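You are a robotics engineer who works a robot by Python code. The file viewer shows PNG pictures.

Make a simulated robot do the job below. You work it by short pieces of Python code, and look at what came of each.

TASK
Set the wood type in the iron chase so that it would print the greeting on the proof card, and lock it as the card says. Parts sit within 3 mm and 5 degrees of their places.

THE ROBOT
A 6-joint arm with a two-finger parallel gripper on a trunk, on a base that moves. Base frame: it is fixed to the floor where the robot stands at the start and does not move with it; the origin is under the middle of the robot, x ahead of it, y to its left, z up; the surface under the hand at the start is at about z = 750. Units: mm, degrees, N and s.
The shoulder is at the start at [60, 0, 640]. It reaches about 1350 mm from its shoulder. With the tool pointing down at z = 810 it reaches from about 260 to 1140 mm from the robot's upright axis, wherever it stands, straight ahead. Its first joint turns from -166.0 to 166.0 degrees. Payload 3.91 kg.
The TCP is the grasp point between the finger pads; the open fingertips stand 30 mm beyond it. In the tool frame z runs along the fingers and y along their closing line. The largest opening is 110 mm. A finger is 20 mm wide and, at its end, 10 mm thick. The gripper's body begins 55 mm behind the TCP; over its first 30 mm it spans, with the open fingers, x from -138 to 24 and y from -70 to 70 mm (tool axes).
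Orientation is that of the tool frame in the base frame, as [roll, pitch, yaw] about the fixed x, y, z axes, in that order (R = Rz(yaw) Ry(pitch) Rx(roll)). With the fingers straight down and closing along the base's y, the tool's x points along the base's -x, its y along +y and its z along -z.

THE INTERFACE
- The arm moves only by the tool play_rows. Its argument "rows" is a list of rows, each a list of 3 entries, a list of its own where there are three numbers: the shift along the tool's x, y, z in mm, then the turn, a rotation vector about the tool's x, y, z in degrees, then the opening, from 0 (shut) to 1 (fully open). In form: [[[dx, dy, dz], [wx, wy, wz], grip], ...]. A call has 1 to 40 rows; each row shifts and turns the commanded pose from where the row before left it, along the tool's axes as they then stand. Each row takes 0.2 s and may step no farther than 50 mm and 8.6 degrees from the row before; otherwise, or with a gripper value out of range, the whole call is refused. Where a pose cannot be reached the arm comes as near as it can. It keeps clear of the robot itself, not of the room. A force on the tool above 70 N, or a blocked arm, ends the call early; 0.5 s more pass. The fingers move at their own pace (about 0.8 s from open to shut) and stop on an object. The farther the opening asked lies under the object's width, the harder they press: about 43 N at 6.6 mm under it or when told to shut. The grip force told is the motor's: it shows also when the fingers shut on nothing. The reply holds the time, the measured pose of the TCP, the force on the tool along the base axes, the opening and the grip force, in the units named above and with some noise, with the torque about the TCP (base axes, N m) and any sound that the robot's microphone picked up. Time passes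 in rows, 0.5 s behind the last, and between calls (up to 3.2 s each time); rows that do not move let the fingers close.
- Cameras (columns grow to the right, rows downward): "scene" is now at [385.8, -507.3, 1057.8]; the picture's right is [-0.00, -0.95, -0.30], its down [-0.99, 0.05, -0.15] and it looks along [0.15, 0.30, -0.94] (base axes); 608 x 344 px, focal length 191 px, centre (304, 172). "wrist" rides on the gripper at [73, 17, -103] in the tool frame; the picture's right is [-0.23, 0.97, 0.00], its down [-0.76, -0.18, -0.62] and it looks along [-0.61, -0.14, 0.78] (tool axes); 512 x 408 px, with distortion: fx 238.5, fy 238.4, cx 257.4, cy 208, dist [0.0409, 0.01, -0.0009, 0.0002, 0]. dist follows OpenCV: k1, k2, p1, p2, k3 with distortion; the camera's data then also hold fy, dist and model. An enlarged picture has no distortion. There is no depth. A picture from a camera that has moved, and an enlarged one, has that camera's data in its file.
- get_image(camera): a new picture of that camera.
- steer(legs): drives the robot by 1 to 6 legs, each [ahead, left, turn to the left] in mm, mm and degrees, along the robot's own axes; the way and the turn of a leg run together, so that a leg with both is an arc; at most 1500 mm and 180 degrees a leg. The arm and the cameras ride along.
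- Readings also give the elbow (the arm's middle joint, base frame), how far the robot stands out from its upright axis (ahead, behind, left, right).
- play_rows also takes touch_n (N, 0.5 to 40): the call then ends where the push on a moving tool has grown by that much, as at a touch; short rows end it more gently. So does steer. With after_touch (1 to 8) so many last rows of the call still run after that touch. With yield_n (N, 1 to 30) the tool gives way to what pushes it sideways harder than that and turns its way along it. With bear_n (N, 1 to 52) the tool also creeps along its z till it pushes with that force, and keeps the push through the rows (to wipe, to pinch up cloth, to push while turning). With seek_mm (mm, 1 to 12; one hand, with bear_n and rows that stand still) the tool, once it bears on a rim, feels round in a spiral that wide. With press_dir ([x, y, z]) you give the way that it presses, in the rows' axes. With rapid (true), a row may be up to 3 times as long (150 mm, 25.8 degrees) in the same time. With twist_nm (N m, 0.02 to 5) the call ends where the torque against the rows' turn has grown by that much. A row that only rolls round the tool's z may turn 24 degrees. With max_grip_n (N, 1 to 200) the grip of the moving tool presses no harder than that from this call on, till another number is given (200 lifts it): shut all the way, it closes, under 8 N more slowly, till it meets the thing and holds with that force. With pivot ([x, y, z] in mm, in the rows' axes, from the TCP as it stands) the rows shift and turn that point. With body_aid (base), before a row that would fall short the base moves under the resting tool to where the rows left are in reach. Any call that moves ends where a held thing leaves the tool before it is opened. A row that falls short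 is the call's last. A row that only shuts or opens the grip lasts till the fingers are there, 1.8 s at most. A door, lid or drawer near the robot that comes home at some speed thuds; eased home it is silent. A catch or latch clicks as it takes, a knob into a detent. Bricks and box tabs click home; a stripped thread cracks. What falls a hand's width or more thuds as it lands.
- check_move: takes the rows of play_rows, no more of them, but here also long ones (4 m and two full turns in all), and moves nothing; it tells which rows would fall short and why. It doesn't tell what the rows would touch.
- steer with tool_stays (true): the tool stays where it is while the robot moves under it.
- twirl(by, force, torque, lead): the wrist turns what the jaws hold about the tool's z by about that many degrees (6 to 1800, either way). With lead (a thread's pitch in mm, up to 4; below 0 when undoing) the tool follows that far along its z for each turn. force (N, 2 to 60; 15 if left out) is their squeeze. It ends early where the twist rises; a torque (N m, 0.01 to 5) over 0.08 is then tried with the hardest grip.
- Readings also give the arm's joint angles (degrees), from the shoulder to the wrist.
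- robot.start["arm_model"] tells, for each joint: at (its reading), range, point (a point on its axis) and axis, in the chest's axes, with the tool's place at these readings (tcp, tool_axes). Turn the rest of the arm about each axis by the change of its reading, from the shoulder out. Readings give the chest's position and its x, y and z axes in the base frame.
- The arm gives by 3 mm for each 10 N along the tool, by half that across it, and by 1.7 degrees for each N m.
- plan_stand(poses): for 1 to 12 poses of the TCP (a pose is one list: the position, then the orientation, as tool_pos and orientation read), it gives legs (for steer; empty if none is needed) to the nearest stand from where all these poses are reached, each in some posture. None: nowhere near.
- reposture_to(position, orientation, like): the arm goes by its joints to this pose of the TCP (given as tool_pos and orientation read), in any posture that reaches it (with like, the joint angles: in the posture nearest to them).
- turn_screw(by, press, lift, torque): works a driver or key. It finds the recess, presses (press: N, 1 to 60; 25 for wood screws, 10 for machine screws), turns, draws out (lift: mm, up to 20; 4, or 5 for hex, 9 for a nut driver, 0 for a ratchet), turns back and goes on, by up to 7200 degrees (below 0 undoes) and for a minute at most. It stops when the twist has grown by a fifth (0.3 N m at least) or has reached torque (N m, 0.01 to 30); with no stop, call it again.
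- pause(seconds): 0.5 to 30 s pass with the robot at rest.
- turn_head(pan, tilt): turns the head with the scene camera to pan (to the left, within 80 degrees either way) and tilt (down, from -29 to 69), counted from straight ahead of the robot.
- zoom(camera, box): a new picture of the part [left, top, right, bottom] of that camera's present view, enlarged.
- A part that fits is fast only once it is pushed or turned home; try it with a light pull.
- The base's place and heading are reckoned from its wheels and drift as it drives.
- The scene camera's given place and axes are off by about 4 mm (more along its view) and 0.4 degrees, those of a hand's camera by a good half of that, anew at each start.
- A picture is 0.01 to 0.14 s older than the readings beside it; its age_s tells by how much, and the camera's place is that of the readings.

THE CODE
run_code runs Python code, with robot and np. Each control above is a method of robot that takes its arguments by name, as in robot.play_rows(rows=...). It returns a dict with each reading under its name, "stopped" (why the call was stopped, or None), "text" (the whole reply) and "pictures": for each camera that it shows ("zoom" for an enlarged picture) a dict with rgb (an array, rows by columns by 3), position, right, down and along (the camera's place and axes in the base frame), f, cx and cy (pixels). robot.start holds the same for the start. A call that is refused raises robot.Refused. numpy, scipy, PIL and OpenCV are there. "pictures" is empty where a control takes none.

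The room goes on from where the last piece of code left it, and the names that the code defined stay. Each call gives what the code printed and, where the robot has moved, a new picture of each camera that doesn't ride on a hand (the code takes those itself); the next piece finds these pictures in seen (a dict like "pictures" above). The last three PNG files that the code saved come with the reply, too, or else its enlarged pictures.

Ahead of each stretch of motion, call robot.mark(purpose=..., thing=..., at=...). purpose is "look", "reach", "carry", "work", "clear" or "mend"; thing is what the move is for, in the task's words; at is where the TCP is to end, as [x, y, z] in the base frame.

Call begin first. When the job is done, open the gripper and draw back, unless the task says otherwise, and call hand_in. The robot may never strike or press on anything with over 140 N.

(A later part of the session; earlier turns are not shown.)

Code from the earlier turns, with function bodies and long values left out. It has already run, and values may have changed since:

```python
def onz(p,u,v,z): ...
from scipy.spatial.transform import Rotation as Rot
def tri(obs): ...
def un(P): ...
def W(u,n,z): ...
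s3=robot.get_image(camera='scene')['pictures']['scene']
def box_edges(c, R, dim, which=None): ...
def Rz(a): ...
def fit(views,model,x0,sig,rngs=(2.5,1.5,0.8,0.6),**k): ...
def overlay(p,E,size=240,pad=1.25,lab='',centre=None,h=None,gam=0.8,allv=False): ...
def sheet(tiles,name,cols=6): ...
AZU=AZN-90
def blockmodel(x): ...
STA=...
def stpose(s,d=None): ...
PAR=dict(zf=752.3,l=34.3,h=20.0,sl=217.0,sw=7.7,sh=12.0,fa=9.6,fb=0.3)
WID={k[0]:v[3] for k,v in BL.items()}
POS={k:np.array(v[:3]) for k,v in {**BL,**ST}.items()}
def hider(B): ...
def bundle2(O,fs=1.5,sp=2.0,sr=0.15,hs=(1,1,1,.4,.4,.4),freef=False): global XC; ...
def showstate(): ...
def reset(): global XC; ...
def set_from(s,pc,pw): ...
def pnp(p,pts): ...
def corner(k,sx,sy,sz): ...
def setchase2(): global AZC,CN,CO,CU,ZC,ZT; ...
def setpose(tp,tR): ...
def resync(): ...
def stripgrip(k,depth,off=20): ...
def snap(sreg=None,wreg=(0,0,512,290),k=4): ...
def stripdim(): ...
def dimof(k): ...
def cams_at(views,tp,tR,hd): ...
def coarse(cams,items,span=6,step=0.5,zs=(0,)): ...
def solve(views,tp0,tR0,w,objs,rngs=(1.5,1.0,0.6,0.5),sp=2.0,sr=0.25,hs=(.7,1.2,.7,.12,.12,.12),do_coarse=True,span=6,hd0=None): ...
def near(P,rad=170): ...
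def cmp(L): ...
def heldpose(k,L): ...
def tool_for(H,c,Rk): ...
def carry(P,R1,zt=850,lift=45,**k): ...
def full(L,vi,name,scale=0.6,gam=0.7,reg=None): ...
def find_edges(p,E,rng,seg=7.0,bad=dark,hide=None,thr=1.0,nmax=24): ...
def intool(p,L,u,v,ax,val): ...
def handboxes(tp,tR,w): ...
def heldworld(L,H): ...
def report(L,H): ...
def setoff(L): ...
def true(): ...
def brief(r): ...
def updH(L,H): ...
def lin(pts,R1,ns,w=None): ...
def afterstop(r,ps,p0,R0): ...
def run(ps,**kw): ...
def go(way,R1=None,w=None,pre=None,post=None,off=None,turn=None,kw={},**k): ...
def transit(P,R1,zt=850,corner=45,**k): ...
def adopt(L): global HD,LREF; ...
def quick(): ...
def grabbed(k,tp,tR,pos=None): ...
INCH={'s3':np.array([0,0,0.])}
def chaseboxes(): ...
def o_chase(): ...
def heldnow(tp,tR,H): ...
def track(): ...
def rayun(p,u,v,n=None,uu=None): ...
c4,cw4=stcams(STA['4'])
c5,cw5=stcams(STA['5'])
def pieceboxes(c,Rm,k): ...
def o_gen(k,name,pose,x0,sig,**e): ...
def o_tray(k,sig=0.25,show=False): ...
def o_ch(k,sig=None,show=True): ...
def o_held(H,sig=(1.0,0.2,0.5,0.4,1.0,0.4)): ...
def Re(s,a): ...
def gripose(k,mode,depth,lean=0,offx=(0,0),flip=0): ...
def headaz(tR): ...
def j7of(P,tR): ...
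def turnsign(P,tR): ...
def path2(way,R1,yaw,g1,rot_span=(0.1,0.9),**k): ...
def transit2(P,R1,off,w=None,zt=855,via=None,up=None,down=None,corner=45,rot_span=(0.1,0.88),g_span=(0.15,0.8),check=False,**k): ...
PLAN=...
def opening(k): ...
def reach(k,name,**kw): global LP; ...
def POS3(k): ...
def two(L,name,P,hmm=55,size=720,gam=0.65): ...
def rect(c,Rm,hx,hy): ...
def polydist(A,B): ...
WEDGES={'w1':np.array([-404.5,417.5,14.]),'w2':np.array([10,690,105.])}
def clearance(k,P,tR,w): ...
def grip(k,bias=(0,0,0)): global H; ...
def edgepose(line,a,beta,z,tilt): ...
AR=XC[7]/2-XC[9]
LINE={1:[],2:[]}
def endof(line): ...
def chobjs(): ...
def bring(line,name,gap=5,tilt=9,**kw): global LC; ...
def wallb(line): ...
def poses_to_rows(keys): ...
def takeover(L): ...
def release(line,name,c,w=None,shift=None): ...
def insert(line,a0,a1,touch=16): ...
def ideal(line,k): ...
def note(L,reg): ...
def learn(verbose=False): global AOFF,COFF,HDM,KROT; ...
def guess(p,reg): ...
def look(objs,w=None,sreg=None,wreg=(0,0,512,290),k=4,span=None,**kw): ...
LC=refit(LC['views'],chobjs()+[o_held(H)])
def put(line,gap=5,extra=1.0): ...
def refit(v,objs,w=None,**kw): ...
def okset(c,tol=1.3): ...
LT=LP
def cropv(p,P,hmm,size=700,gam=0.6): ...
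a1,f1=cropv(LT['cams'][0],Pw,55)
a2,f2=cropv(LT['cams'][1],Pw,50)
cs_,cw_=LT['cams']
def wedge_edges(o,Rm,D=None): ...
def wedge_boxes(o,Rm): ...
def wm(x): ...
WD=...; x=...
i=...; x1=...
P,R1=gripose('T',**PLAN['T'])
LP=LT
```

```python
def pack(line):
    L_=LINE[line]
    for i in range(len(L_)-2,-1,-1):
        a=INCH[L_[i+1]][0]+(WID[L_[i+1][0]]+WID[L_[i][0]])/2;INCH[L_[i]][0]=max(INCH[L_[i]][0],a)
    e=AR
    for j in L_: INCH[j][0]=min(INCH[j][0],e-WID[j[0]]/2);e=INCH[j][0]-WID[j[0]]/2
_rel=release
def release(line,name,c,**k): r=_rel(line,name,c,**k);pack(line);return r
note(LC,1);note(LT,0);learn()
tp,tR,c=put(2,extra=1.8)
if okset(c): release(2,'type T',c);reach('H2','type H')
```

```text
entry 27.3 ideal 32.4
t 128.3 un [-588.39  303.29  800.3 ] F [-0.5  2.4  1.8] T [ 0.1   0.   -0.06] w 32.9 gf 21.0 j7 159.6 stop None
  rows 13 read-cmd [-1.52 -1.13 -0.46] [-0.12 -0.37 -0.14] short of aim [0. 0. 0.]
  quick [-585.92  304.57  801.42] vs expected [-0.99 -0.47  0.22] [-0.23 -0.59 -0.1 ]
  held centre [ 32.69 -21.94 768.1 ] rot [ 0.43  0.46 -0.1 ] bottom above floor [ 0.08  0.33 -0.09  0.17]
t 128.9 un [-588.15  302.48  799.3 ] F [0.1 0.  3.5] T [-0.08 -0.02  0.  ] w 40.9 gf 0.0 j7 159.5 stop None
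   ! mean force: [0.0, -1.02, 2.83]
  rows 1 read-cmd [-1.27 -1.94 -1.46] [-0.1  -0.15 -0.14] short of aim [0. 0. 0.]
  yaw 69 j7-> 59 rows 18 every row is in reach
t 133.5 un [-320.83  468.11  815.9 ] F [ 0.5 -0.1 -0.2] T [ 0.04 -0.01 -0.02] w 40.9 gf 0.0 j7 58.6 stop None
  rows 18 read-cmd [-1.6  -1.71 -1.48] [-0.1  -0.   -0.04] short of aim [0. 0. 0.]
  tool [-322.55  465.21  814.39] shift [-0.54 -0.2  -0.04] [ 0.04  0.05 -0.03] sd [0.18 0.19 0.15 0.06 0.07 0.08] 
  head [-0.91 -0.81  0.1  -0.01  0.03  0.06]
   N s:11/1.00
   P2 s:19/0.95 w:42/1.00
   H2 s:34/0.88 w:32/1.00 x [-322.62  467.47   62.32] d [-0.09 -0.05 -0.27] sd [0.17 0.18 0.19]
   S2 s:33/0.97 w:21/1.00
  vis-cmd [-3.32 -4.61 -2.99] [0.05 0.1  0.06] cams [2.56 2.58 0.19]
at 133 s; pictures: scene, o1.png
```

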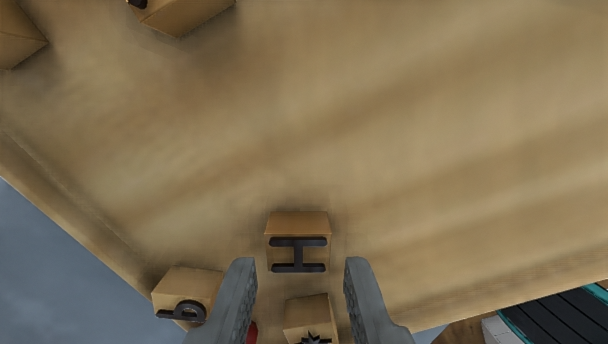

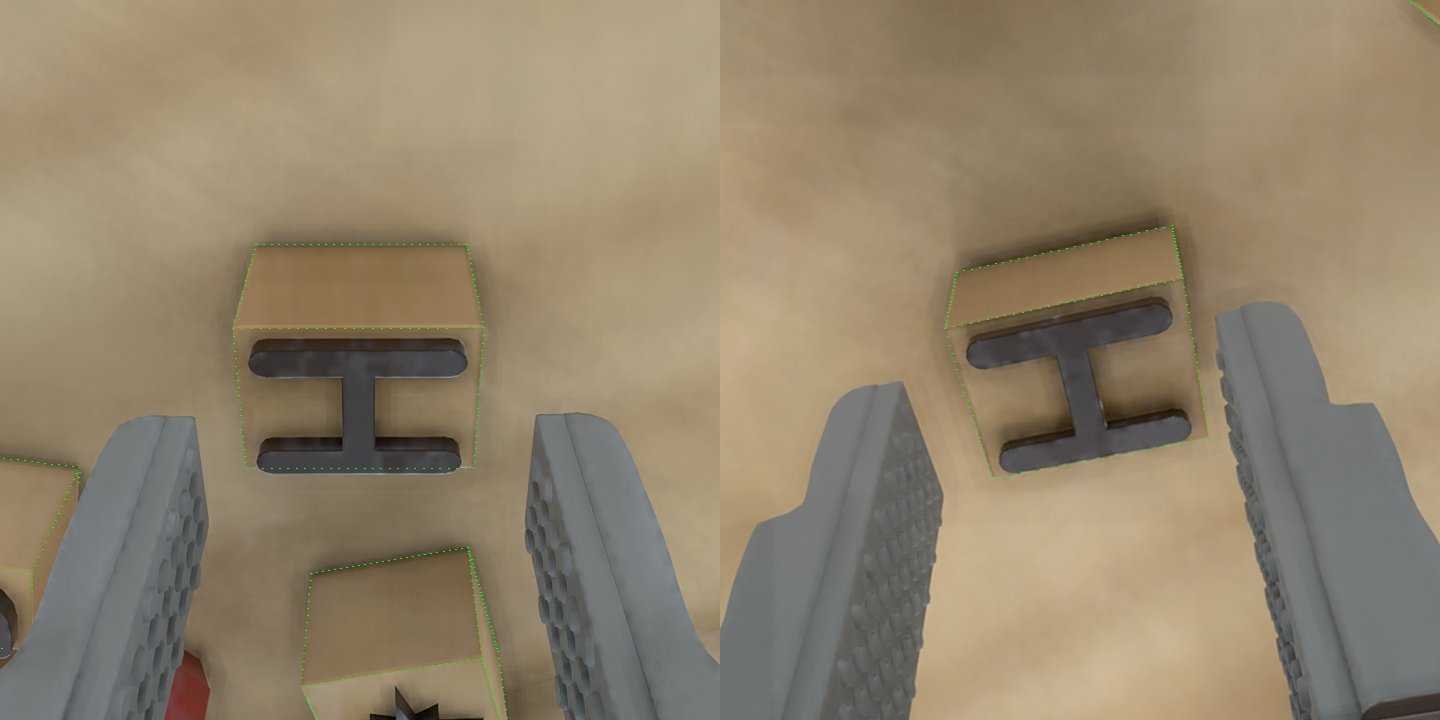

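```python
note(LP,0);learn();OFFT=(W(-3.0,-2.8,-2.2),Rot.identity());OFFC=(W(1.2,0.2,1.0),Re('z',0.1))
grip('H2');bring(2,'type H')
```

```text
clearance {}
t 134.8 un [-320.56  469.9   799.5 ] F [ 0.6 -0.1  0. ] T [ 0.01  0.   -0.01] w 40.9 gf 0.1 j7 59.0 stop None
  rows 5 read-cmd [-1.26 -2.19 -2.37] [ 0.15  0.2  -0.11] short of aim [0. 0. 0.]
  quick [-323.32  468.54  798.74] vs expected [-0.7   1.07 -0.14] [ 0.09  0.15 -0.17]
  depth 5.3382538200603
t 136.0 un [-320.73  469.99  799.3 ] F [-0.2 -0.2 -0.2] T [ 0.01 -0.03  0.02] w 32.8 gf 20.4 j7 58.8 stop None
   ! mean force: [-0.02, -0.1, 0.22]
  rows 1 read-cmd [-1.44 -2.1  -2.57] [ 0.35  0.   -0.21] short of aim [0. 0. 0.]
  quick [-323.46  468.53  798.51] vs expected [-0.15 -0.01 -0.23] [ 0.12 -0.19 -0.  ]
  in hand [ 0.41 -1.26 34.43] [ 0.04 -0.21 -0.17]
  yaw 112 j7-> -20 rows 27 every row is in reach
t 142.4 un [-619.18  301.23  828.3 ] F [-0.7  0.   0.3] T [-0.04  0.    0.02] w 32.8 gf 20.5 j7 -12.7 stop None
  rows 27 read-cmd [-2.72 -2.25 -2.22] [0.15 0.17 0.01] short of aim [0. 0. 0.]
  tool [-616.4   303.1   830.39] shift [-0.05 -0.11 -0.02] [-0.03 -0.06  0.09] sd [0.17 0.11 0.12 0.06 0.05 0.03] 
  head [-0.28  1.02 -0.2  -0.06  0.01  0.04]
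   chase s:70/0.97 w:28/1.00
   s3 s:37/0.89 w:21/1.00 x [ 0.2   0.67 -0.03] d [ 0.21 -0.09  0.04] sd [0.16 0.05 0.03]
   s2 s:43/0.95 w:28/0.75 x [-0.07 43.09 -0.04] d [ 0.3  -0.04  0.02] sd [0.15 0.04 0.03]
   s1 s:41/1.00 w:20/0.95 x [  0.26 -42.28  -0.02] d [0.26 0.54 0.02] sd [0.15 0.04 0.03]
   B s:11/1.00 w:6/1.00
   I s:6/1.00 w:19/1.00
   R s:1/1.00 w:17/1.00
   T w:23/0.91 x [ 32.59 -21.81  -0.  ] d [ 0.2   0.12 -0.  ] sd [0.16 0.09 0.25]
   held s:19/1.00 w:22/1.00 x [ 0.41  0.14 34.01 -0.23 -0.1  -0.23] d [ 0.    0.14 -0.42 -0.23 -0.1  -0.23] sd [0.08 0.05 0.16 0.25 0.22 0.18]
  vis-cmd [ 0.06 -0.38 -0.13] [0.21 0.15 0.02] cams [-3.21  1.06  3.11]
  centre [  2.87 -21.94 796.75] rot [8.52 0.02 0.16] bottom corners [[-10.08, -37.31, 784.34], [-10.18, -3.68, 789.38], [15.91, -37.23, 784.34], [15.81, -3.6, 789.38]]
at 142 s; pictures: scene, o1.png
```

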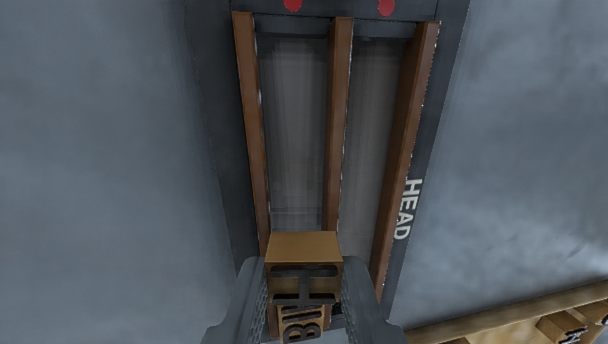

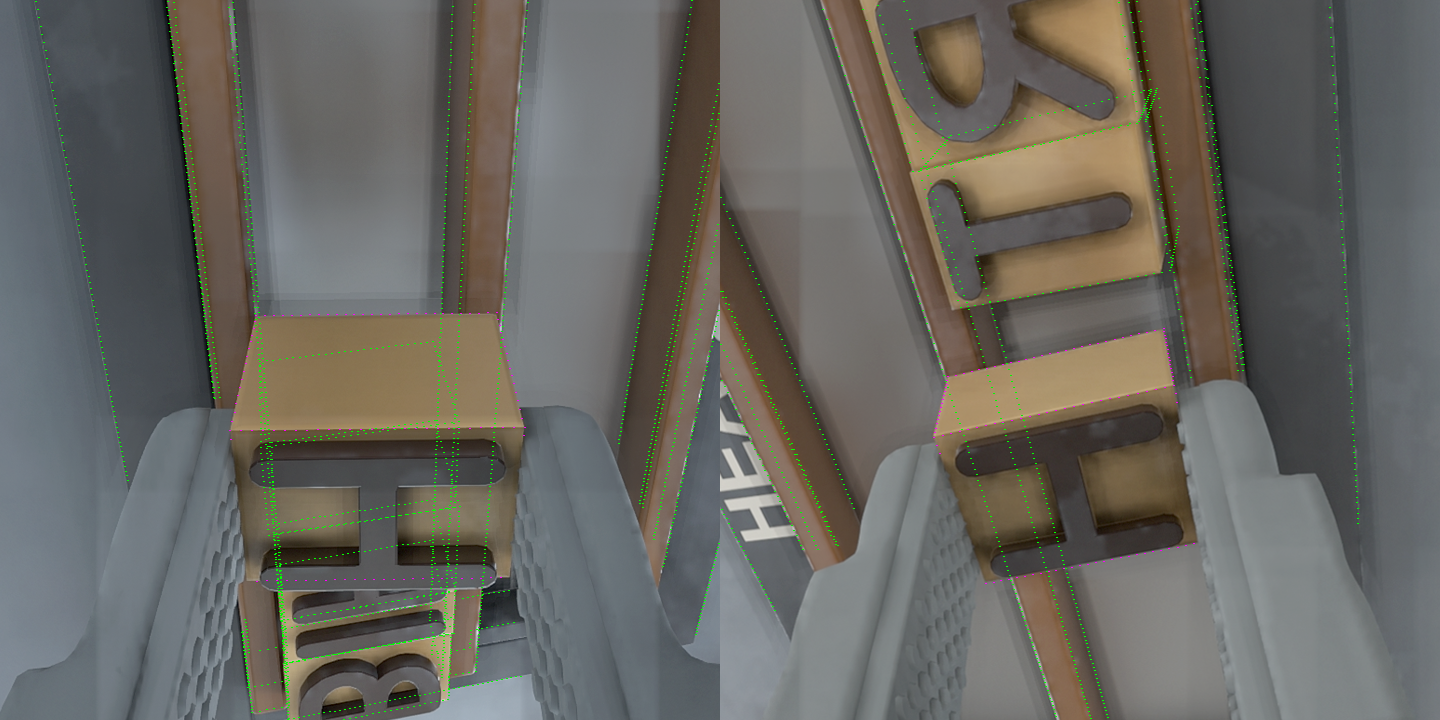

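```python
PLAN['D'].update(lean=8,depth=4.6)
tp,tR,c=put(2,extra=1.8)
if okset(c): release(2,'type H',c);reach('D','type D',rot_span=(0.08,0.85))
```

```text
entry 3.9 ideal 8.9
t 145.3 un [-609.33  306.75  801.2 ] F [-5.3  0.2  1.9] T [0.01 0.11 0.02] w 32.8 gf 20.4 j7 -20.1 stop None
  rows 13 read-cmd [-0.9  -1.27 -0.82] [ 0.16 -0.19  0.16] short of aim [0. 0. 0.]
  quick [-608.48  307.35  802.98] vs expected [-0.11 -0.29  1.09] [-0.05 -0.49  0.22]
  held centre [ 10.06 -21.78 768.96] rot [0.23 0.44 0.22] bottom above floor [1.02 1.15 0.82 0.96]
t 146.8 un [-610.5   308.16  801.7 ] F [ 0.9 -0.7  0. ] T [ 0.03 -0.01 -0.03] w 40.8 gf 0.0 j7 -20.2 stop None
   ! mean force: [0.88, 0.43, 0.28]
  rows 1 read-cmd [-2.07  0.15 -0.32] [ 0.2  -0.28  0.06] short of aim [0. 0. 0.]
  yaw -203 j7-> 147 rows 47 every row is in reach
t 157.6 un [-391.46  672.79  816.4 ] F [ 0.7 -0.7  0.3] T [-0.04 -0.03  0.04] w 40.8 gf 0.1 j7 142.8 stop None
  rows 47 read-cmd [-0.53 -0.99 -2.59] [ 0.29 -0.21  0.12] short of aim [0. 0. 0.]
  tool [-392.81  670.39  815.11] shift [ 0.36  0.16 -0.42] [ 0.04  0.01 -0.04] sd [0.2  0.22 0.21 0.08 0.08 0.1 ] 
  head [-1.96 -0.27 -0.29 -0.04  0.02  0.08]
   D s:32/1.00 w:38/1.00 x [-396.8   672.61  150.44] d [ 0.77 -0.41 -0.22] sd [0.19 0.2  0.2 ]
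   Y1 s:32/1.00
   H1 s:31/1.00 w:10/0.90
   N s:9/1.00
  vis-cmd [-1.88 -3.38 -3.88] [ 0.3  -0.17  0.16] cams [ 4.36 -5.82 -0.71]
at 158 s; pictures: scene, o1.png
```

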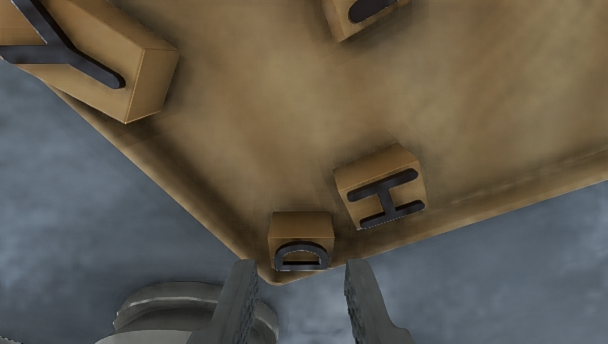

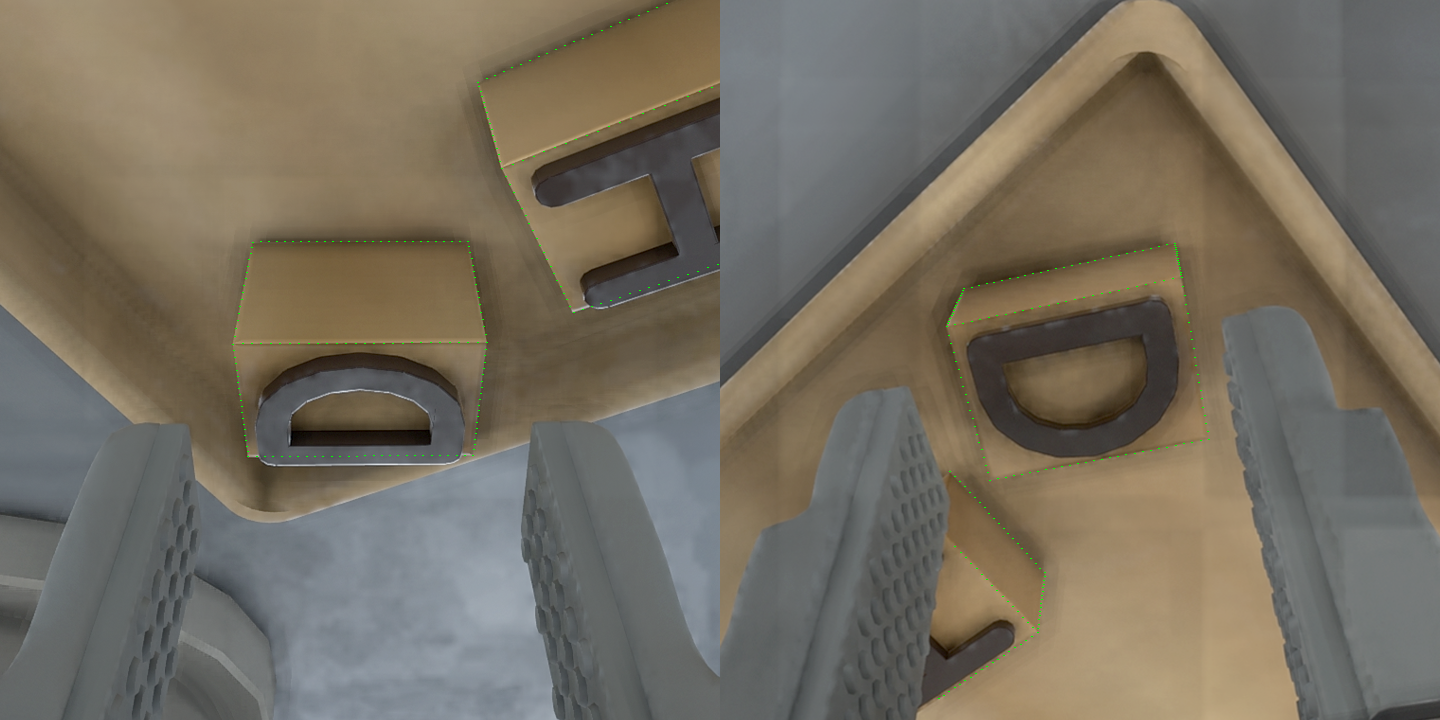

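```python
note(LP,0);learn()
grip('D');bring(2,'type D',rot_span=(0.13,0.92))
```

```text
clearance {'H1': np.float64(7.9)}
t 159.0 un [-391.52  672.03  799.4 ] F [ 0.  -0.1 -0.6] T [0.   0.02 0.  ] w 40.8 gf 0.0 j7 143.5 stop None
  rows 5 read-cmd [-0.23 -1.9  -3.67] [ 0.1  -0.16  0.13] short of aim [0. 0. 0.]
  quick [-394.09  671.73  798.18] vs expected [-0.92  1.18 -1.01] [-0.14 -0.07 -0.1 ]
  depth 5.613029026767185
t 160.1 un [-390.89  672.15  799.3 ] F [-0.  -0.2 -0.1] T [-0.01 -0.    0.  ] w 33.0 gf 21.0 j7 143.5 stop None
   ! mean force: [-0.18, 0.1, 0.04]
  rows 1 read-cmd [ 0.4  -1.79 -3.77] [ 0.3  -0.17  0.16] short of aim [0. 0. 0.]
  quick [-393.48  671.87  798.08] vs expected [ 0.6   0.15 -0.09] [0.14 0.14 0.01]
  in hand [-1.47 -1.   34.13] [ 0.01  0.07 -0.09]
  yaw 202 j7-> -18 rows 46 every row is in reach
t 170.9 un [-644.96  304.1   830.3 ] F [-0.  -0.1 -0.6] T [-0.04 -0.    0.01] w 33.0 gf 21.1 j7 -10.6 stop None
  rows 46 read-cmd [-0.44 -2.43  0.2 ] [ 0.1   0.25 -0.16] short of aim [0. 0. 0.]
  tool [-643.27  305.74  830.21] shift [-0.06 -0.03  0.  ] [ 0.02 -0.05  0.07] sd [0.12 0.11 0.13 0.06 0.05 0.04] 
  head [-0.19  0.94 -0.01 -0.09  0.02  0.03]
   chase s:70/0.80 w:31/0.94
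   s3 s:33/0.91 w:23/1.00 x [ 0.71  0.73 -0.03] d [ 0.51  0.05 -0.  ] sd [0.07 0.06 0.04]
   s2 s:40/1.00 w:27/0.96 x [ 0.31 43.11 -0.03] d [0.38 0.02 0.  ] sd [0.09 0.05 0.04]
   s1 s:38/0.84 w:10/0.70 x [  0.5  -42.91  -0.04] d [ 0.24 -0.63 -0.01] sd [0.18 0.05 0.03]
   B s:8/1.00
   I s:5/1.00
   R w:15/1.00
   T w:19/0.79
   H2 s:5/1.00 w:24/1.00 x [  8.84 -21.51   0.18] d [-0.05  0.27  0.18] sd [0.1  0.08 0.23]
   held s:23/1.00 w:24/1.00 x [-1.78  0.04 33.75  0.   -0.13 -0.1 ] d [-0.3   0.04 -0.38  0.   -0.13 -0.1 ] sd [0.07 0.05 0.13 0.23 0.2  0.18]
  vis-cmd [ 1.25 -0.79  0.12] [ 0.07  0.1  -0.04] cams [-3.14  1.36  2.28]
  centre [-21.6  -22.03 796.95] rot [ 8.88  0.04 -0.03] bottom corners [[-33.96, -37.28, 784.45], [-33.94, -3.69, 789.7], [-9.26, -37.29, 784.43], [-9.24, -3.7, 789.68]]
at 171 s; pictures: scene, o1.png
```

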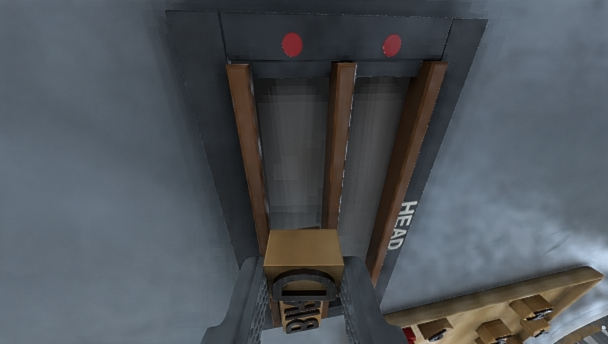

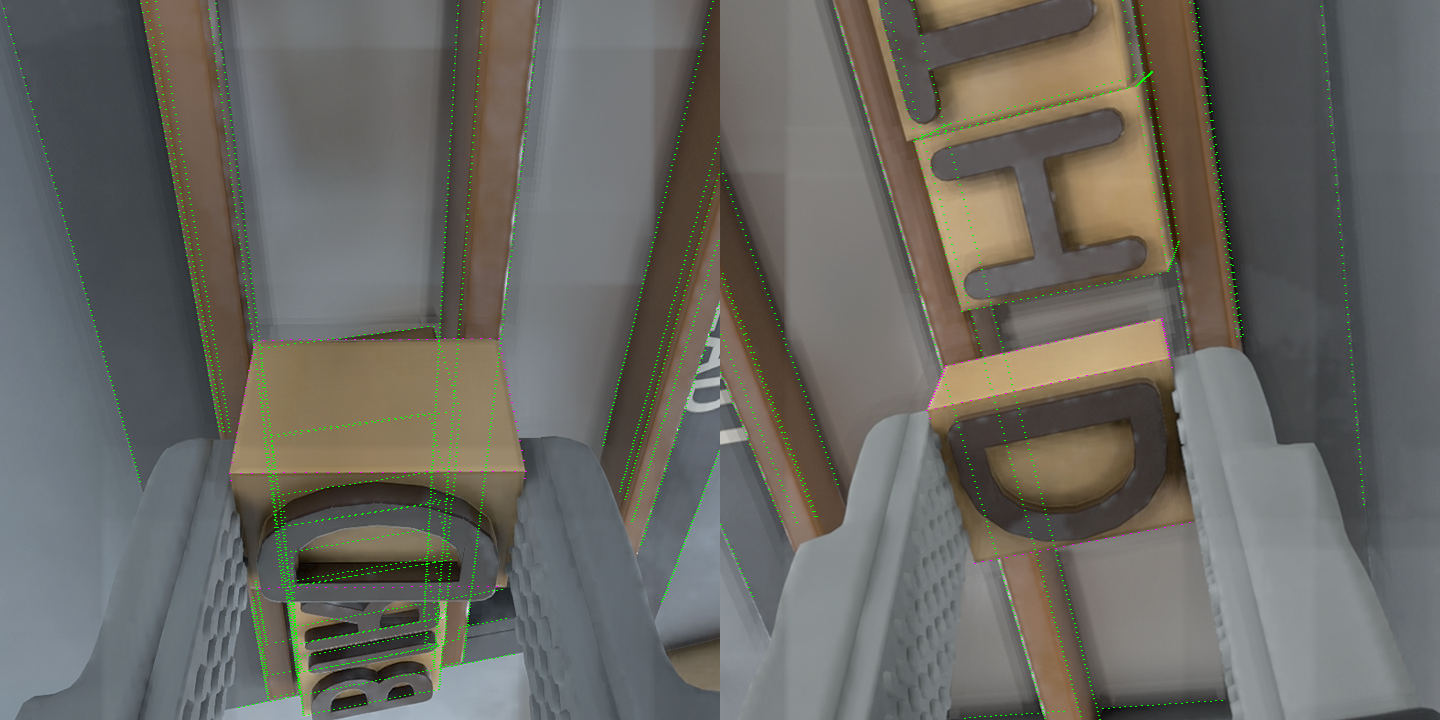

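```python
tp,tR,c=put(2,extra=1.5)
if okset(c,1.5): release(2,'type D',c);reach('A2','type A')
```

```text
entry -21.5 ideal -16.5
t 173.9 un [-637.98  309.55  800.4 ] F [-1.4 -1.5  3.3] T [0.03 0.05 0.04] w 33.0 gf 20.7 j7 -17.7 stop None
  rows 13 read-cmd [-0.33 -1.89 -1.02] [ 0.12 -0.24  0.08] short of aim [0. 0. 0.]
  quick [-636.96  311.53  802.17] vs expected [-0.57  0.88  0.64] [ 0.07 -0.38  0.12]
  held centre [-16.13 -20.75 768.49] rot [0.08 0.38 0.12] bottom above floor [0.58 0.62 0.41 0.46]
t 174.5 un [-637.75  309.77  800.4 ] F [ 0.8 -0.6  6.6] T [ 0.02  0.01 -0.01] w 40.8 gf 0.1 j7 -17.7 stop None
   ! mean force: [0.17, -0.03, 6.23]
  rows 1 read-cmd [-0.11 -1.67 -1.02] [ 0.21 -0.2  -0.13] short of aim [0. 0. 0.]
  yaw -166 j7-> 85 rows 39 every row is in reach
t 183.4 un [-78.89 603.98 814.4 ] F [ 0.2 -0.2  0.4] T [0.01 0.   0.01] w 40.8 gf 0.0 j7 84.1 stop None
  rows 39 read-cmd [-0.62  0.02 -4.88] [-0.06  0.08  0.26] short of aim [0. 0. 0.]
  tool [-80.18 601.7  813.79] shift [ 0.06 -0.28  0.13] [ 0.03 -0.06 -0.04] sd [0.16 0.16 0.12 0.05 0.05 0.08] 
  head [-1.56 -0.8   0.28  0.02 -0.03  0.06]
   E s:13/1.00 w:19/1.00
   A2 s:28/0.93 w:32/0.97 x [ -81.18  601.15 -171.71] d [ 0.09 -0.02  0.1 ] sd [0.15 0.15 0.19]
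   S1 s:28/1.00 w:29/0.97
   Y2 s:42/1.00 w:34/1.00
   F s:27/1.00 w:4/1.00
  vis-cmd [-1.91 -2.27 -5.49] [0.03 0.03 0.14] cams [ 5.47 -2.65  0.09]
at 183 s; pictures: scene, o1.png
```

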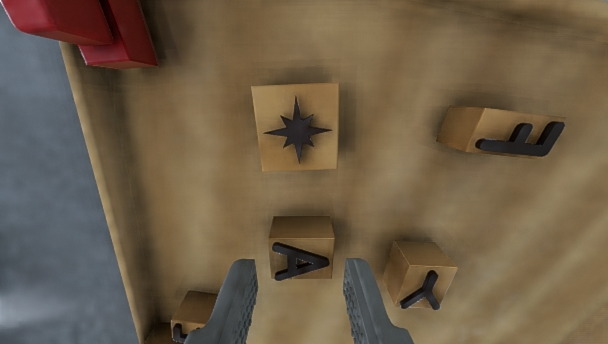

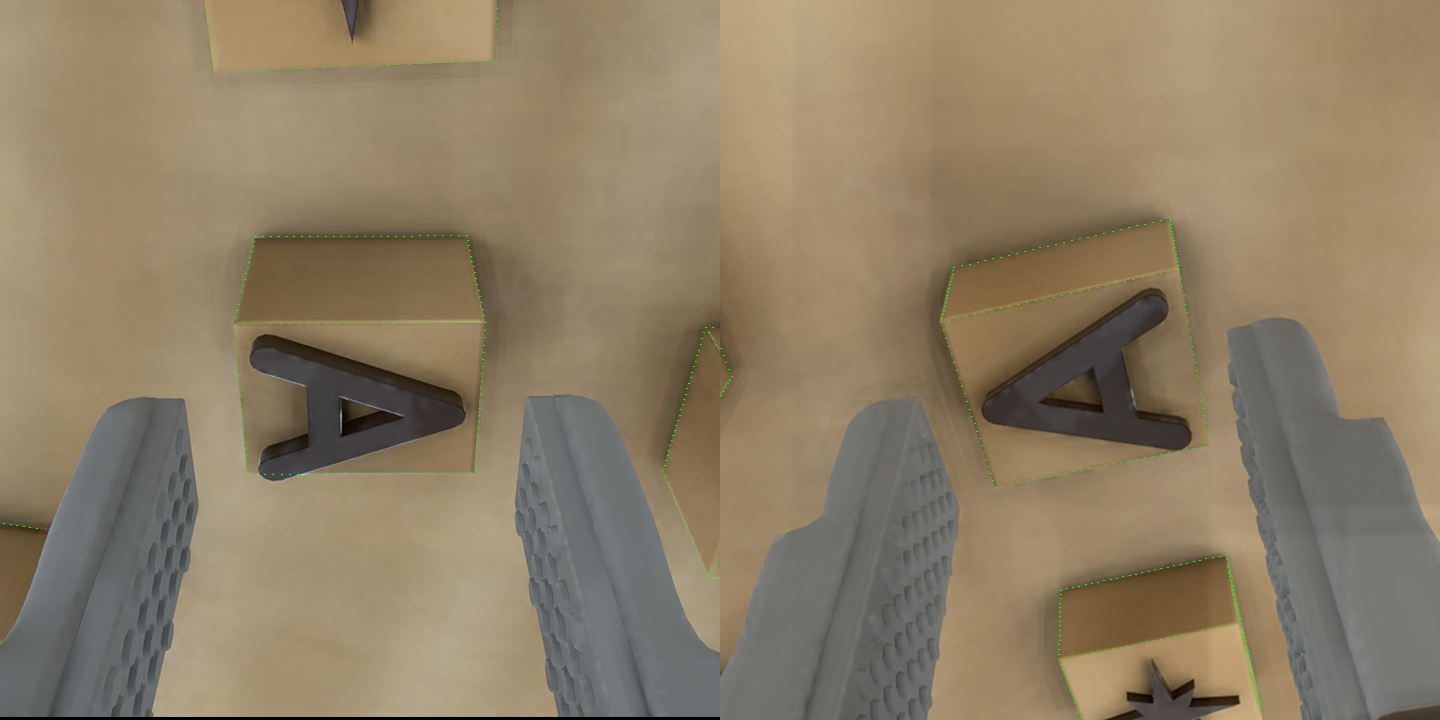

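```python
note(LP,0);learn();OFFT=(W(-2.4,-2.8,-3.5),Rot.identity());OFFC=(W(1.0,-0.3,0.2),Re('z',0.05))
LA2=LP
x,i=fit(LP['cams'],blockmodel,[*POS['S1'],33.2,33.2,PAR['zf']+20,20],[1,1,1,2,2,0.3,0.3],rngs=(1,0.6),seg=4,hide=hider(handboxes(LP['tp'],LP['tR'],41)));print('star',x,i['inl'])
grip('A2');bring(2,'type A')
```

```text
star [-13.68 611.93 100.6   32.51  33.94 774.04  19.75] 0.9850746268656716
  clearance {}
t 184.7 un [-80.92 603.37 801.2 ] F [-0.3  0.1 -0.2] T [-0.03  0.01  0.01] w 40.8 gf 0.0 j7 84.3 stop None
  rows 5 read-cmd [-1.65 -0.05 -3.17] [0.03 0.03 0.3 ] short of aim [0. 0. 0.]
  quick [-81.85 601.33 800.1 ] vs expected [-0.67  0.18  1.21] [0.03 0.03 0.04]
  depth 3.986080415709762
t 185.8 un [-80.56 603.4  800.8 ] F [0.5 1.  1.4] T [-0.01  0.    0.03] w 33.0 gf 20.1 j7 84.3 stop None
   ! mean force: [0.03, -0.03, 0.44]
  rows 1 read-cmd [-1.29 -0.02 -3.57] [-0.11  0.06  0.3 ] short of aim [0. 0. 0.]
  quick [-81.42 601.36 799.71] vs expected [ 0.42  0.03 -0.39] [-0.23 -0.09  0.02]
  in hand [-0.17 -0.36 35.63] [0.19 0.07 0.06]
  yaw 166 j7-> -19 rows 39 every row is in reach
t 194.8 un [-669.74  309.48  830.9 ] F [-0.   0.1 -0.3] T [-0.01  0.02  0.02] w 33.0 gf 20.2 j7 -11.7 stop None
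  rows 39 read-cmd [-2.49  0.27 -1.6 ] [ 0.19  0.07 -0.14] short of aim [0. 0. 0.]
  tool [-666.64  310.8   833.26] shift [ 0.08 -0.29  0.05] [-0.02 -0.06  0.09] sd [0.14 0.11 0.12 0.07 0.05 0.04] 
  head [ 0.24  0.99 -0.11 -0.05  0.05  0.02]
   chase s:64/0.97 w:43/1.00
   s3 s:24/0.88 w:12/1.00 x [ 0.79  0.39 -0.06] d [ 0.08 -0.34 -0.03] sd [0.14 0.06 0.04]
   s2 s:31/0.94 w:30/1.00 x [ 0.62 43.09 -0.02] d [ 0.32 -0.02  0.01] sd [0.09 0.05 0.05]
   s1 s:26/0.88 w:18/1.00 x [  0.74 -42.21  -0.05] d [ 0.24  0.7  -0.01] sd [0.17 0.05 0.04]
   R s:8/1.00
   T s:10/1.00 w:11/1.00
   H2 s:2/1.00 w:36/1.00
   D w:27/1.00 x [-16.32 -20.69  -0.02] d [ 0.13  0.06 -0.02] sd [0.12 0.07 0.22]
   held s:21/0.95 w:22/1.00 x [-0.43  0.09 34.87 -0.12  0.22 -0.07] d [-0.26  0.09 -0.76 -0.12  0.22 -0.07] sd [0.08 0.06 0.15 0.26 0.21 0.19]
  vis-cmd [0.62 1.59 0.76] [ 0.15  0.04 -0.08] cams [-2.57  0.87  3.11]
  centre [-48.79 -19.35 798.79] rot [ 8.72 -0.21 -0.08] bottom corners [[-62.92, -34.62, 786.27], [-62.88, -1.01, 791.43], [-34.62, -34.67, 786.37], [-34.58, -1.06, 791.53]]
at 195 s; pictures: scene, o1.png
```

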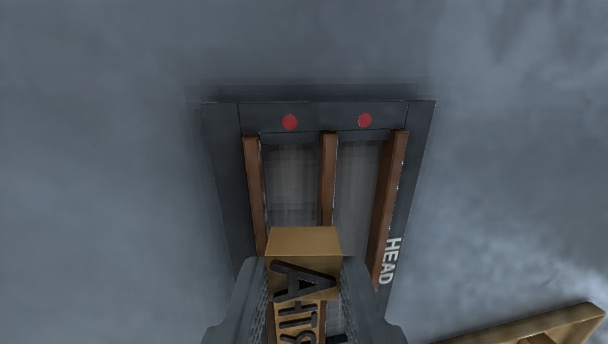

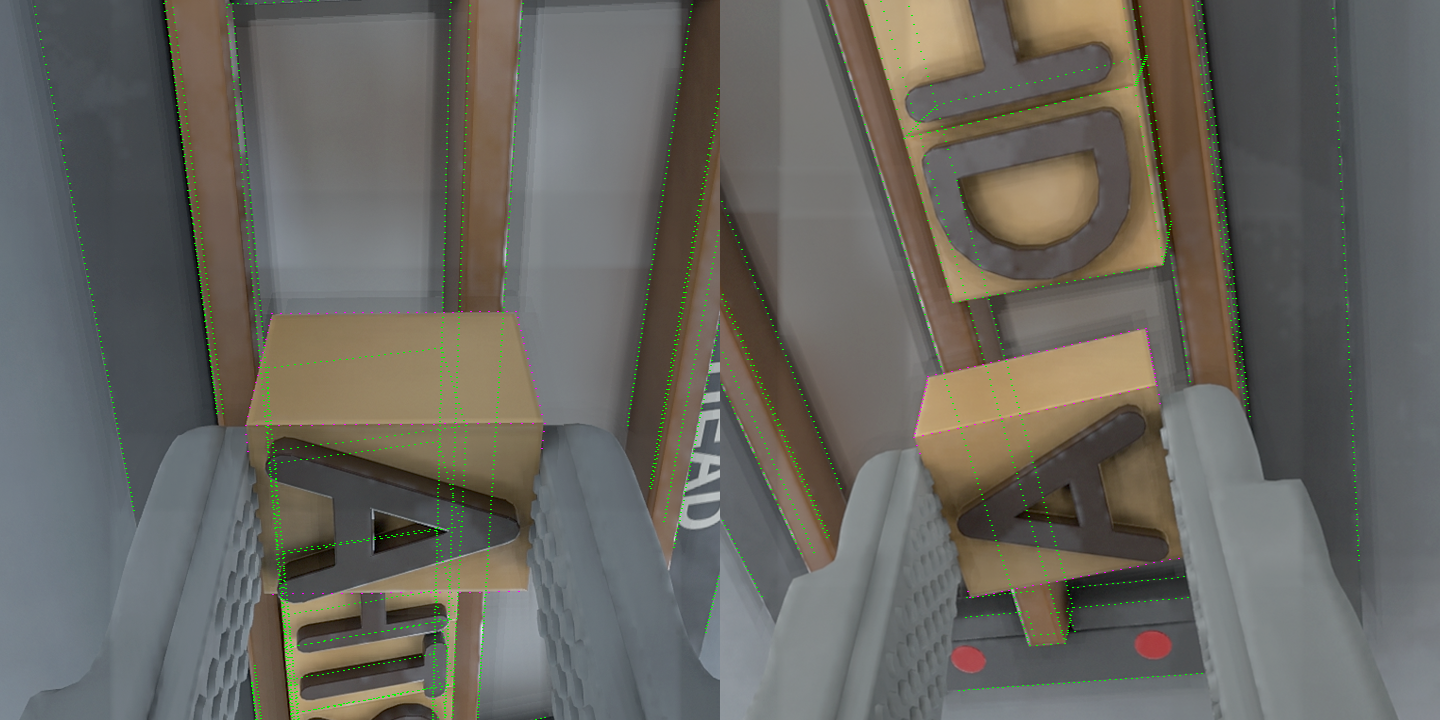

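```python
note(LC,1);learn()
tp,tR,c=put(2,extra=1.5)
if okset(c,1.5): release(2,'type A',c);reach('Y1','type Y')
```

```text
entry -47.9 ideal -42.9
t 197.7 un [-661.1   311.45  802.2 ] F [-2.   2.1  5.9] T [-0.    0.04 -0.02] w 33.0 gf 21.2 j7 -18.4 stop None
  rows 13 read-cmd [-1.3  -0.01  0.21] [-0.1  -0.36 -0.21] short of aim [0. 0. 0.]
  quick [-659.54  312.27  802.98] vs expected [-0.35 -0.78  0.24] [-0.32 -0.41 -0.02]
  held centre [-42.18 -22.15 768.12] rot [ 0.45  0.26 -0.02] bottom above floor [ 0.07  0.34 -0.06  0.21]
t 199.1 un [-661.16  312.62  801.1 ] F [0.2 0.2 0.3] T [-0.    0.06  0.02] w 41.1 gf 0.1 j7 -18.6 stop None
   ! mean force: [0.21, -0.1, 0.33]
  rows 1 read-cmd [-1.36  1.15 -0.89] [-0.12 -0.05 -0.1 ] short of aim [0. 0. 0.]
  yaw -59 j7-> -6 rows 17 every row is in reach
t 203.8 un [-280.81  687.13  816.5 ] F [ 0.1  0.3 -0.6] T [ 0.01 -0.   -0.02] w 41.1 gf 0.0 j7 -5.9 stop None
  rows 17 read-cmd [ 0.39 -1.61 -4.08] [-0.02  0.14  0.3 ] short of aim [0. 0. 0.]
  tool [-282.84  685.    815.59] shift [-0.   -0.01  0.08] [-0.04 -0.02 -0.08] sd [0.15 0.15 0.12 0.05 0.05 0.07] 
  head [-0.28 -0.04  0.1  -0.03  0.04  0.01]
   Y1 s:31/1.00 w:39/1.00 x [-283.59  685.94  -65.18] d [ 0.01  0.   -0.02] sd [0.15 0.14 0.19]
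   P1 s:31/0.94 w:31/0.97
   E s:18/1.00 w:27/1.00
   H1 s:36/1.00 w:31/1.00
   N s:11/1.00 w:22/1.00
   A1 s:32/1.00 w:20/1.00
  vis-cmd [-1.64 -3.74 -4.99] [-0.11  0.06  0.18] cams [-2.44  3.51  0.38]
at 204 s; pictures: scene, o1.png
```

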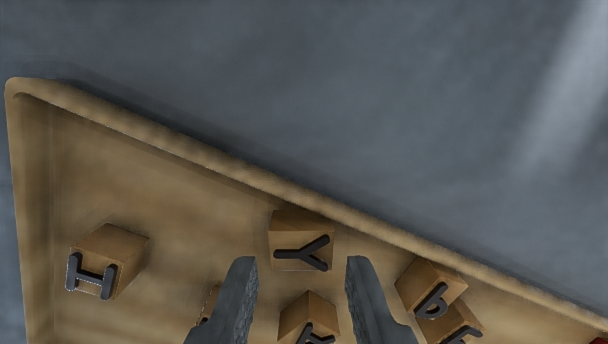

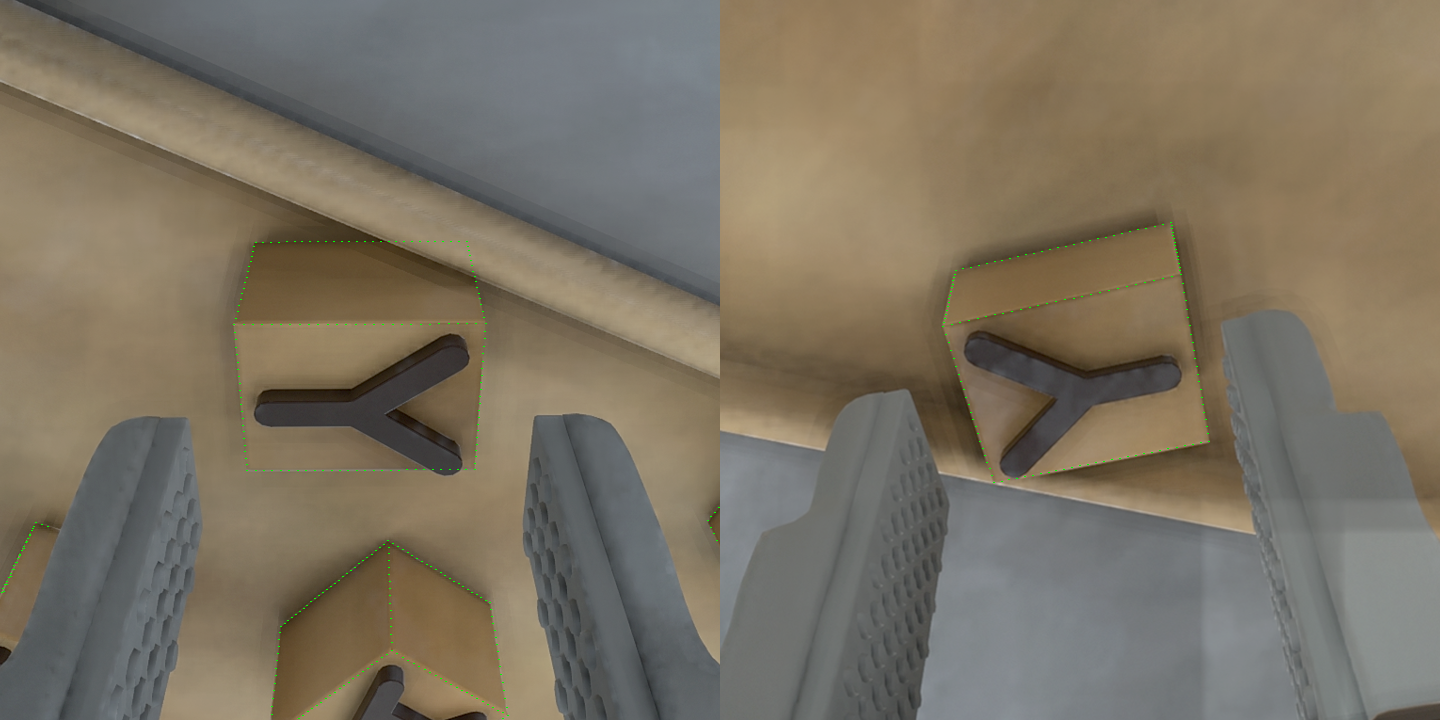

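```python
note(LP,0);learn();OFFT=(W(-2.0,-3.0,-4.3),Rot.identity())
grip('Y1',bias=(-0.7,-0.5,0));bring(2,'type Y',rot_span=(0.2,0.92))
```

```text
clearance {}
t 205.1 un [-282.6   688.65  800.2 ] F [ 0.8 -0.2 -0.1] T [ 0.02 -0.05  0.01] w 41.1 gf 0.0 j7 -5.6 stop None
  rows 5 read-cmd [ 0.05 -0.53 -3.67] [ 0.27 -0.1   0.01] short of aim [0. 0. 0.]
  quick [-285.88  686.04  799.91] vs expected [-1.58  0.6   1.03] [ 0.35 -0.18 -0.3 ]
  depth 4.17012877033751
t 206.1 un [-282.47  688.69  800.7 ] F [-0.8 -0.2  1.3] T [ 0.02 -0.01  0.03] w 33.1 gf 20.7 j7 -5.7 stop None
   ! mean force: [0.14, 0.1, 0.53]
  rows 1 read-cmd [ 0.18 -0.49 -3.17] [ 0.01 -0.28  0.01] short of aim [0. 0. 0.]
  quick [-285.65  686.16  800.32] vs expected [0.23 0.12 0.41] [-0.16 -0.25  0.01]
  in hand [ 1.2  -2.04 36.23] [ 0.41  0.23 -0.29]
  yaw 59 j7-> -18 rows 18 every row is in reach
t 210.9 un [-696.72  309.25  830.3 ] F [ 1.  -0.2  0.2] T [-0.01 -0.    0.02] w 33.1 gf 20.6 j7 -11.0 stop None
  rows 18 read-cmd [-0.64 -2.93 -2.79] [ 0.26 -0.11  0.06] short of aim [0. 0. 0.]
  tool [-694.62  309.83  831.73] shift [ 0.15 -0.12  0.17] [ 0.02 -0.04  0.1 ] sd [0.15 0.11 0.12 0.07 0.06 0.04] 
  head [ 0.18  0.86 -0.01 -0.07  0.02  0.04]
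   chase s:53/0.92 w:34/0.94
   s3 s:14/0.93 w:8/1.00 x [ 0.97  0.46 -0.14] d [ 0.18  0.07 -0.07] sd [0.13 0.08 0.06]
   s2 s:23/1.00 w:31/0.97 x [ 0.65 43.17 -0.03] d [ 0.03  0.07 -0.01] sd [0.14 0.07 0.05]
   s1 s:21/0.86 w:15/0.73 x [  0.84 -42.91  -0.06] d [ 0.1  -0.7  -0.01] sd [0.18 0.07 0.05]
   R s:2/1.00
   T s:6/1.00
   H2 s:13/1.00 w:26/1.00
   D s:2/1.00 w:32/1.00
   A2 w:26/1.00 x [-42.81 -21.86   0.1 ] d [0.14 0.29 0.1 ] sd [0.12 0.08 0.21]
   held s:20/1.00 w:23/1.00 x [ 1.74 -0.04 35.67  0.18 -0.2  -0.29] d [ 0.54 -0.04 -0.55  0.18 -0.2  -0.29] sd [0.07 0.05 0.15 0.25 0.22 0.19]
  vis-cmd [ 1.46 -2.34 -1.37] [ 0.22 -0.07  0.08] cams [-2.54  1.13  3.17]
  centre [-74.43 -23.03 796.48] rot [8.99 0.32 0.32] bottom corners [[-87.87, -38.34, 784.01], [-88.05, -4.76, 789.32], [-60.94, -38.18, 783.87], [-61.12, -4.59, 789.19]]
at 211 s; pictures: scene, o1.png
```

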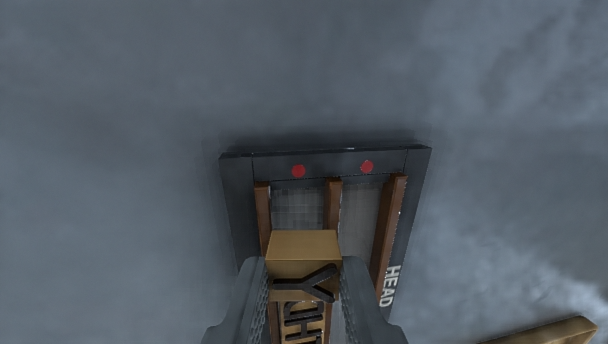

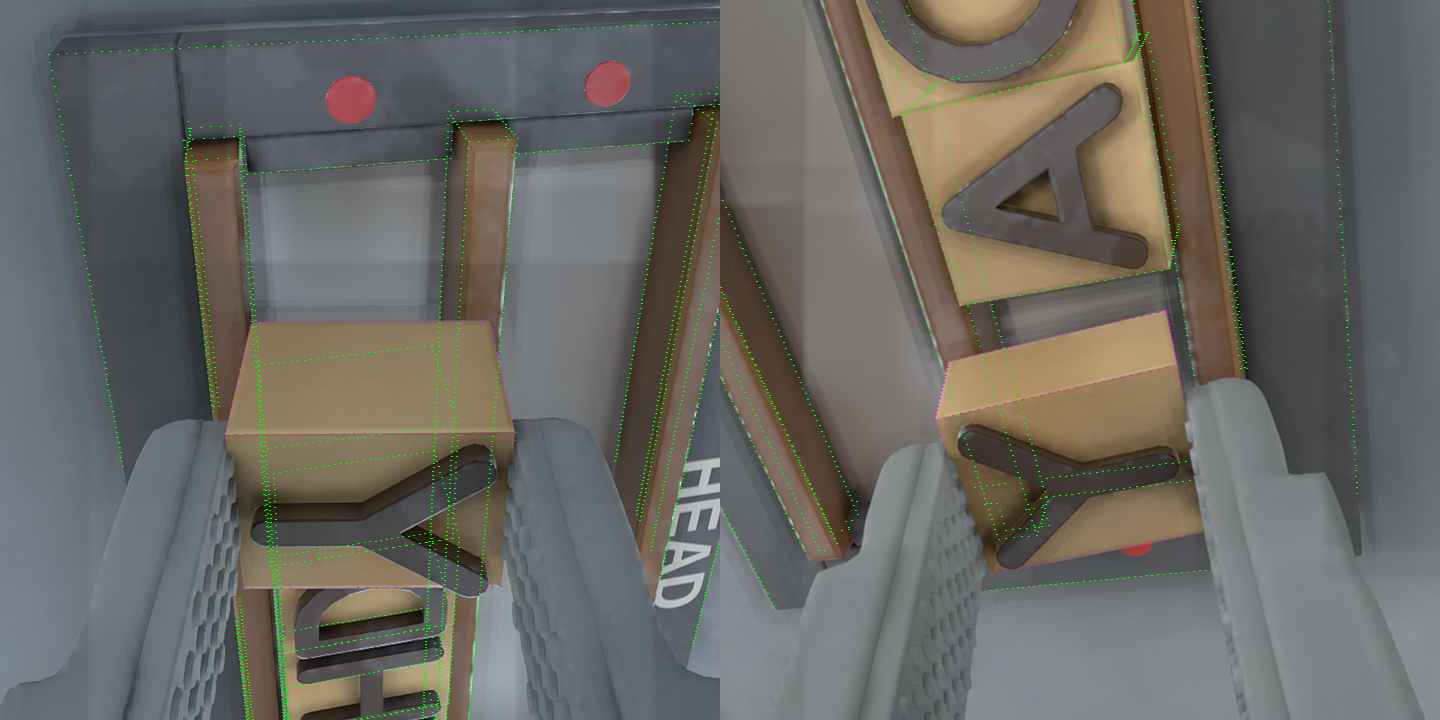

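```python
tp,tR,c=put(2,extra=2.0)
print([rayun(s3,u,v,uu=uu) for u,v in[(308,186),(335,165),(325,235),(380,142)] for uu in(-200,-122,-50)])
```

```text
entry -75.6 ideal -70.6
t 214.0 un [-691.7   315.07  802.4 ] F [-0.1  0.9 -0.7] T [-0.01  0.05 -0.03] w 33.1 gf 21.0 j7 -17.6 stop None
  rows 13 read-cmd [-1.68 -3.51 -2.51] [-0.13 -0.2  -0.02] short of aim [0. 0. 0.]
  quick [-689.67  317.35  804.14] vs expected [-1.11  1.12  0.6 ] [-0.31 -0.24 -0.02]
  held centre [-70.16 -20.39 768.47] rot [ 0.37  0.11 -0.02] bottom above floor [0.41 0.63 0.36 0.58]
[array([-200.,  943.,  941.]), array([-122.,  882.,  967.]), array([-50., 826., 991.]), array([-200., 1017.,  919.]), array([-122.,  947.,  947.]), array([-50., 883., 973.]), array([-200.,  877.,  894.]), array([-122.,  824.,  925.]), array([-50., 775., 954.]), array([-200., 1142.,  865.]), array([-122., 1057.,  900.]), array([-50., 979., 932.])]
at 214 s; pictures: scene
```

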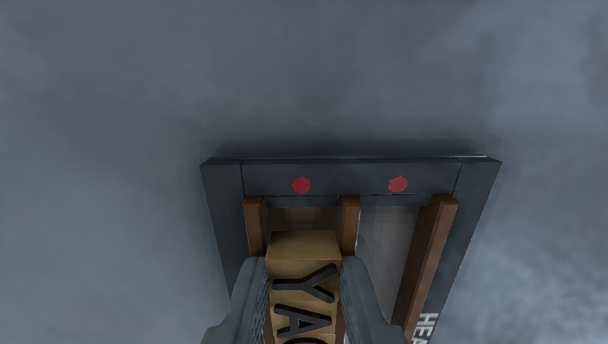

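```python
PLAN.update({'S1':dict(mode='aB',depth=8,lean=12,flip=180),'H1':dict(mode='aB',depth=11),'A1':dict(mode='aT',depth=11),'P1':dict(mode='aB',depth=11),'P2':dict(mode='aB',depth=6.2),'Y2':dict(mode='aT',depth=11),'S2':dict(mode='aT',depth=5.2)})
for k in('S1','H1','A1','P1','P2','Y2','S2'):
    P,R1=gripose(k,**PLAN[k]);print(k,un(P),'j7',round(j7of(P,R1)),clearance(k,P,R1,opening(k)),'wrist cam',un(P+R1.apply([73,17,-103])).round(),'head',un(P+R1.apply([-110,0,-35])).round())
release(2,'type Y',c);reach('S1','first star')
```

```text
S1 [-19.78 610.8  795.43] j7 -104 {} wrist cam [ 32. 603. 911.] head [-133.  590.  807.]
H1 [-382.96  621.8   793.08] j7 -148 {} wrist cam [-362.  694.  896.] head [-389.  512.  828.]
A1 [-246.79  617.24  793.08] j7 -145 {} wrist cam [-210.  682.  896.] head [-278.  512.  828.]
P1 [-191.87  685.67  793.08] j7 10 {'E': np.float64(6.6)} wrist cam [-206.  612.  896.] head [-196.  796.  828.]
P2 [-405.97  462.66  797.88] j7 -13 {'w1': np.float64(5.5)} wrist cam [-358.  405.  901.] head [-493.  530.  833.]
Y2 [-93.19 527.57 793.08] j7 -90 {} wrist cam [-19. 516. 896.] head [-203.  519.  828.]
S2 [-351.13  393.82  798.88] j7 53 {'w1': np.float64(10.9)} wrist cam [-385.  327.  902.] head [-324.  501.  834.]
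t 214.6 un [-691.33  315.32  802.  ] F [-0.3  0.3  0.3] T [-0.02  0.   -0.03] w 41.3 gf 0.0 j7 -17.6 stop None
   ! mean force: [0.02, -0.21, 0.2]
  rows 1 read-cmd [-1.31 -3.25 -2.91] [-0.13 -0.2  -0.02] short of aim [0. 0. 0.]
  yaw 17 j7-> -104 rows 22 every row is in reach
t 219.6 un [-18.37 612.3  818.6 ] F [ 0.7  0.3 -1. ] T [-0.01  0.03 -0.02] w 41.3 gf 0.0 j7 -93.9 stop None
  rows 22 read-cmd [-0.59 -1.5  -2.13] [ 0.06 -0.08  0.16] short of aim [0. 0. 0.]
  tool [-20.08 610.5  817.74] shift [-0.51 -0.18 -0.25] [ 0.01 -0.   -0.07] sd [0.24 0.22 0.17 0.07 0.08 0.1 ] 
  head [-0.44  1.08  0.16 -0.03  0.01  0.06]
   S1 s:34/0.97 w:33/1.00 x [-13.91 612.01 100.62] d [-0.26  0.05 -0.06] sd [0.24 0.22 0.18]
   Y2 s:21/1.00
   F s:33/0.94 w:29/1.00
  vis-cmd [-2.3  -3.3  -2.98] [ 0.1  -0.05  0.09] cams [-6.93 -2.77 -1.16]
at 220 s; pictures: scene, o1.png
```

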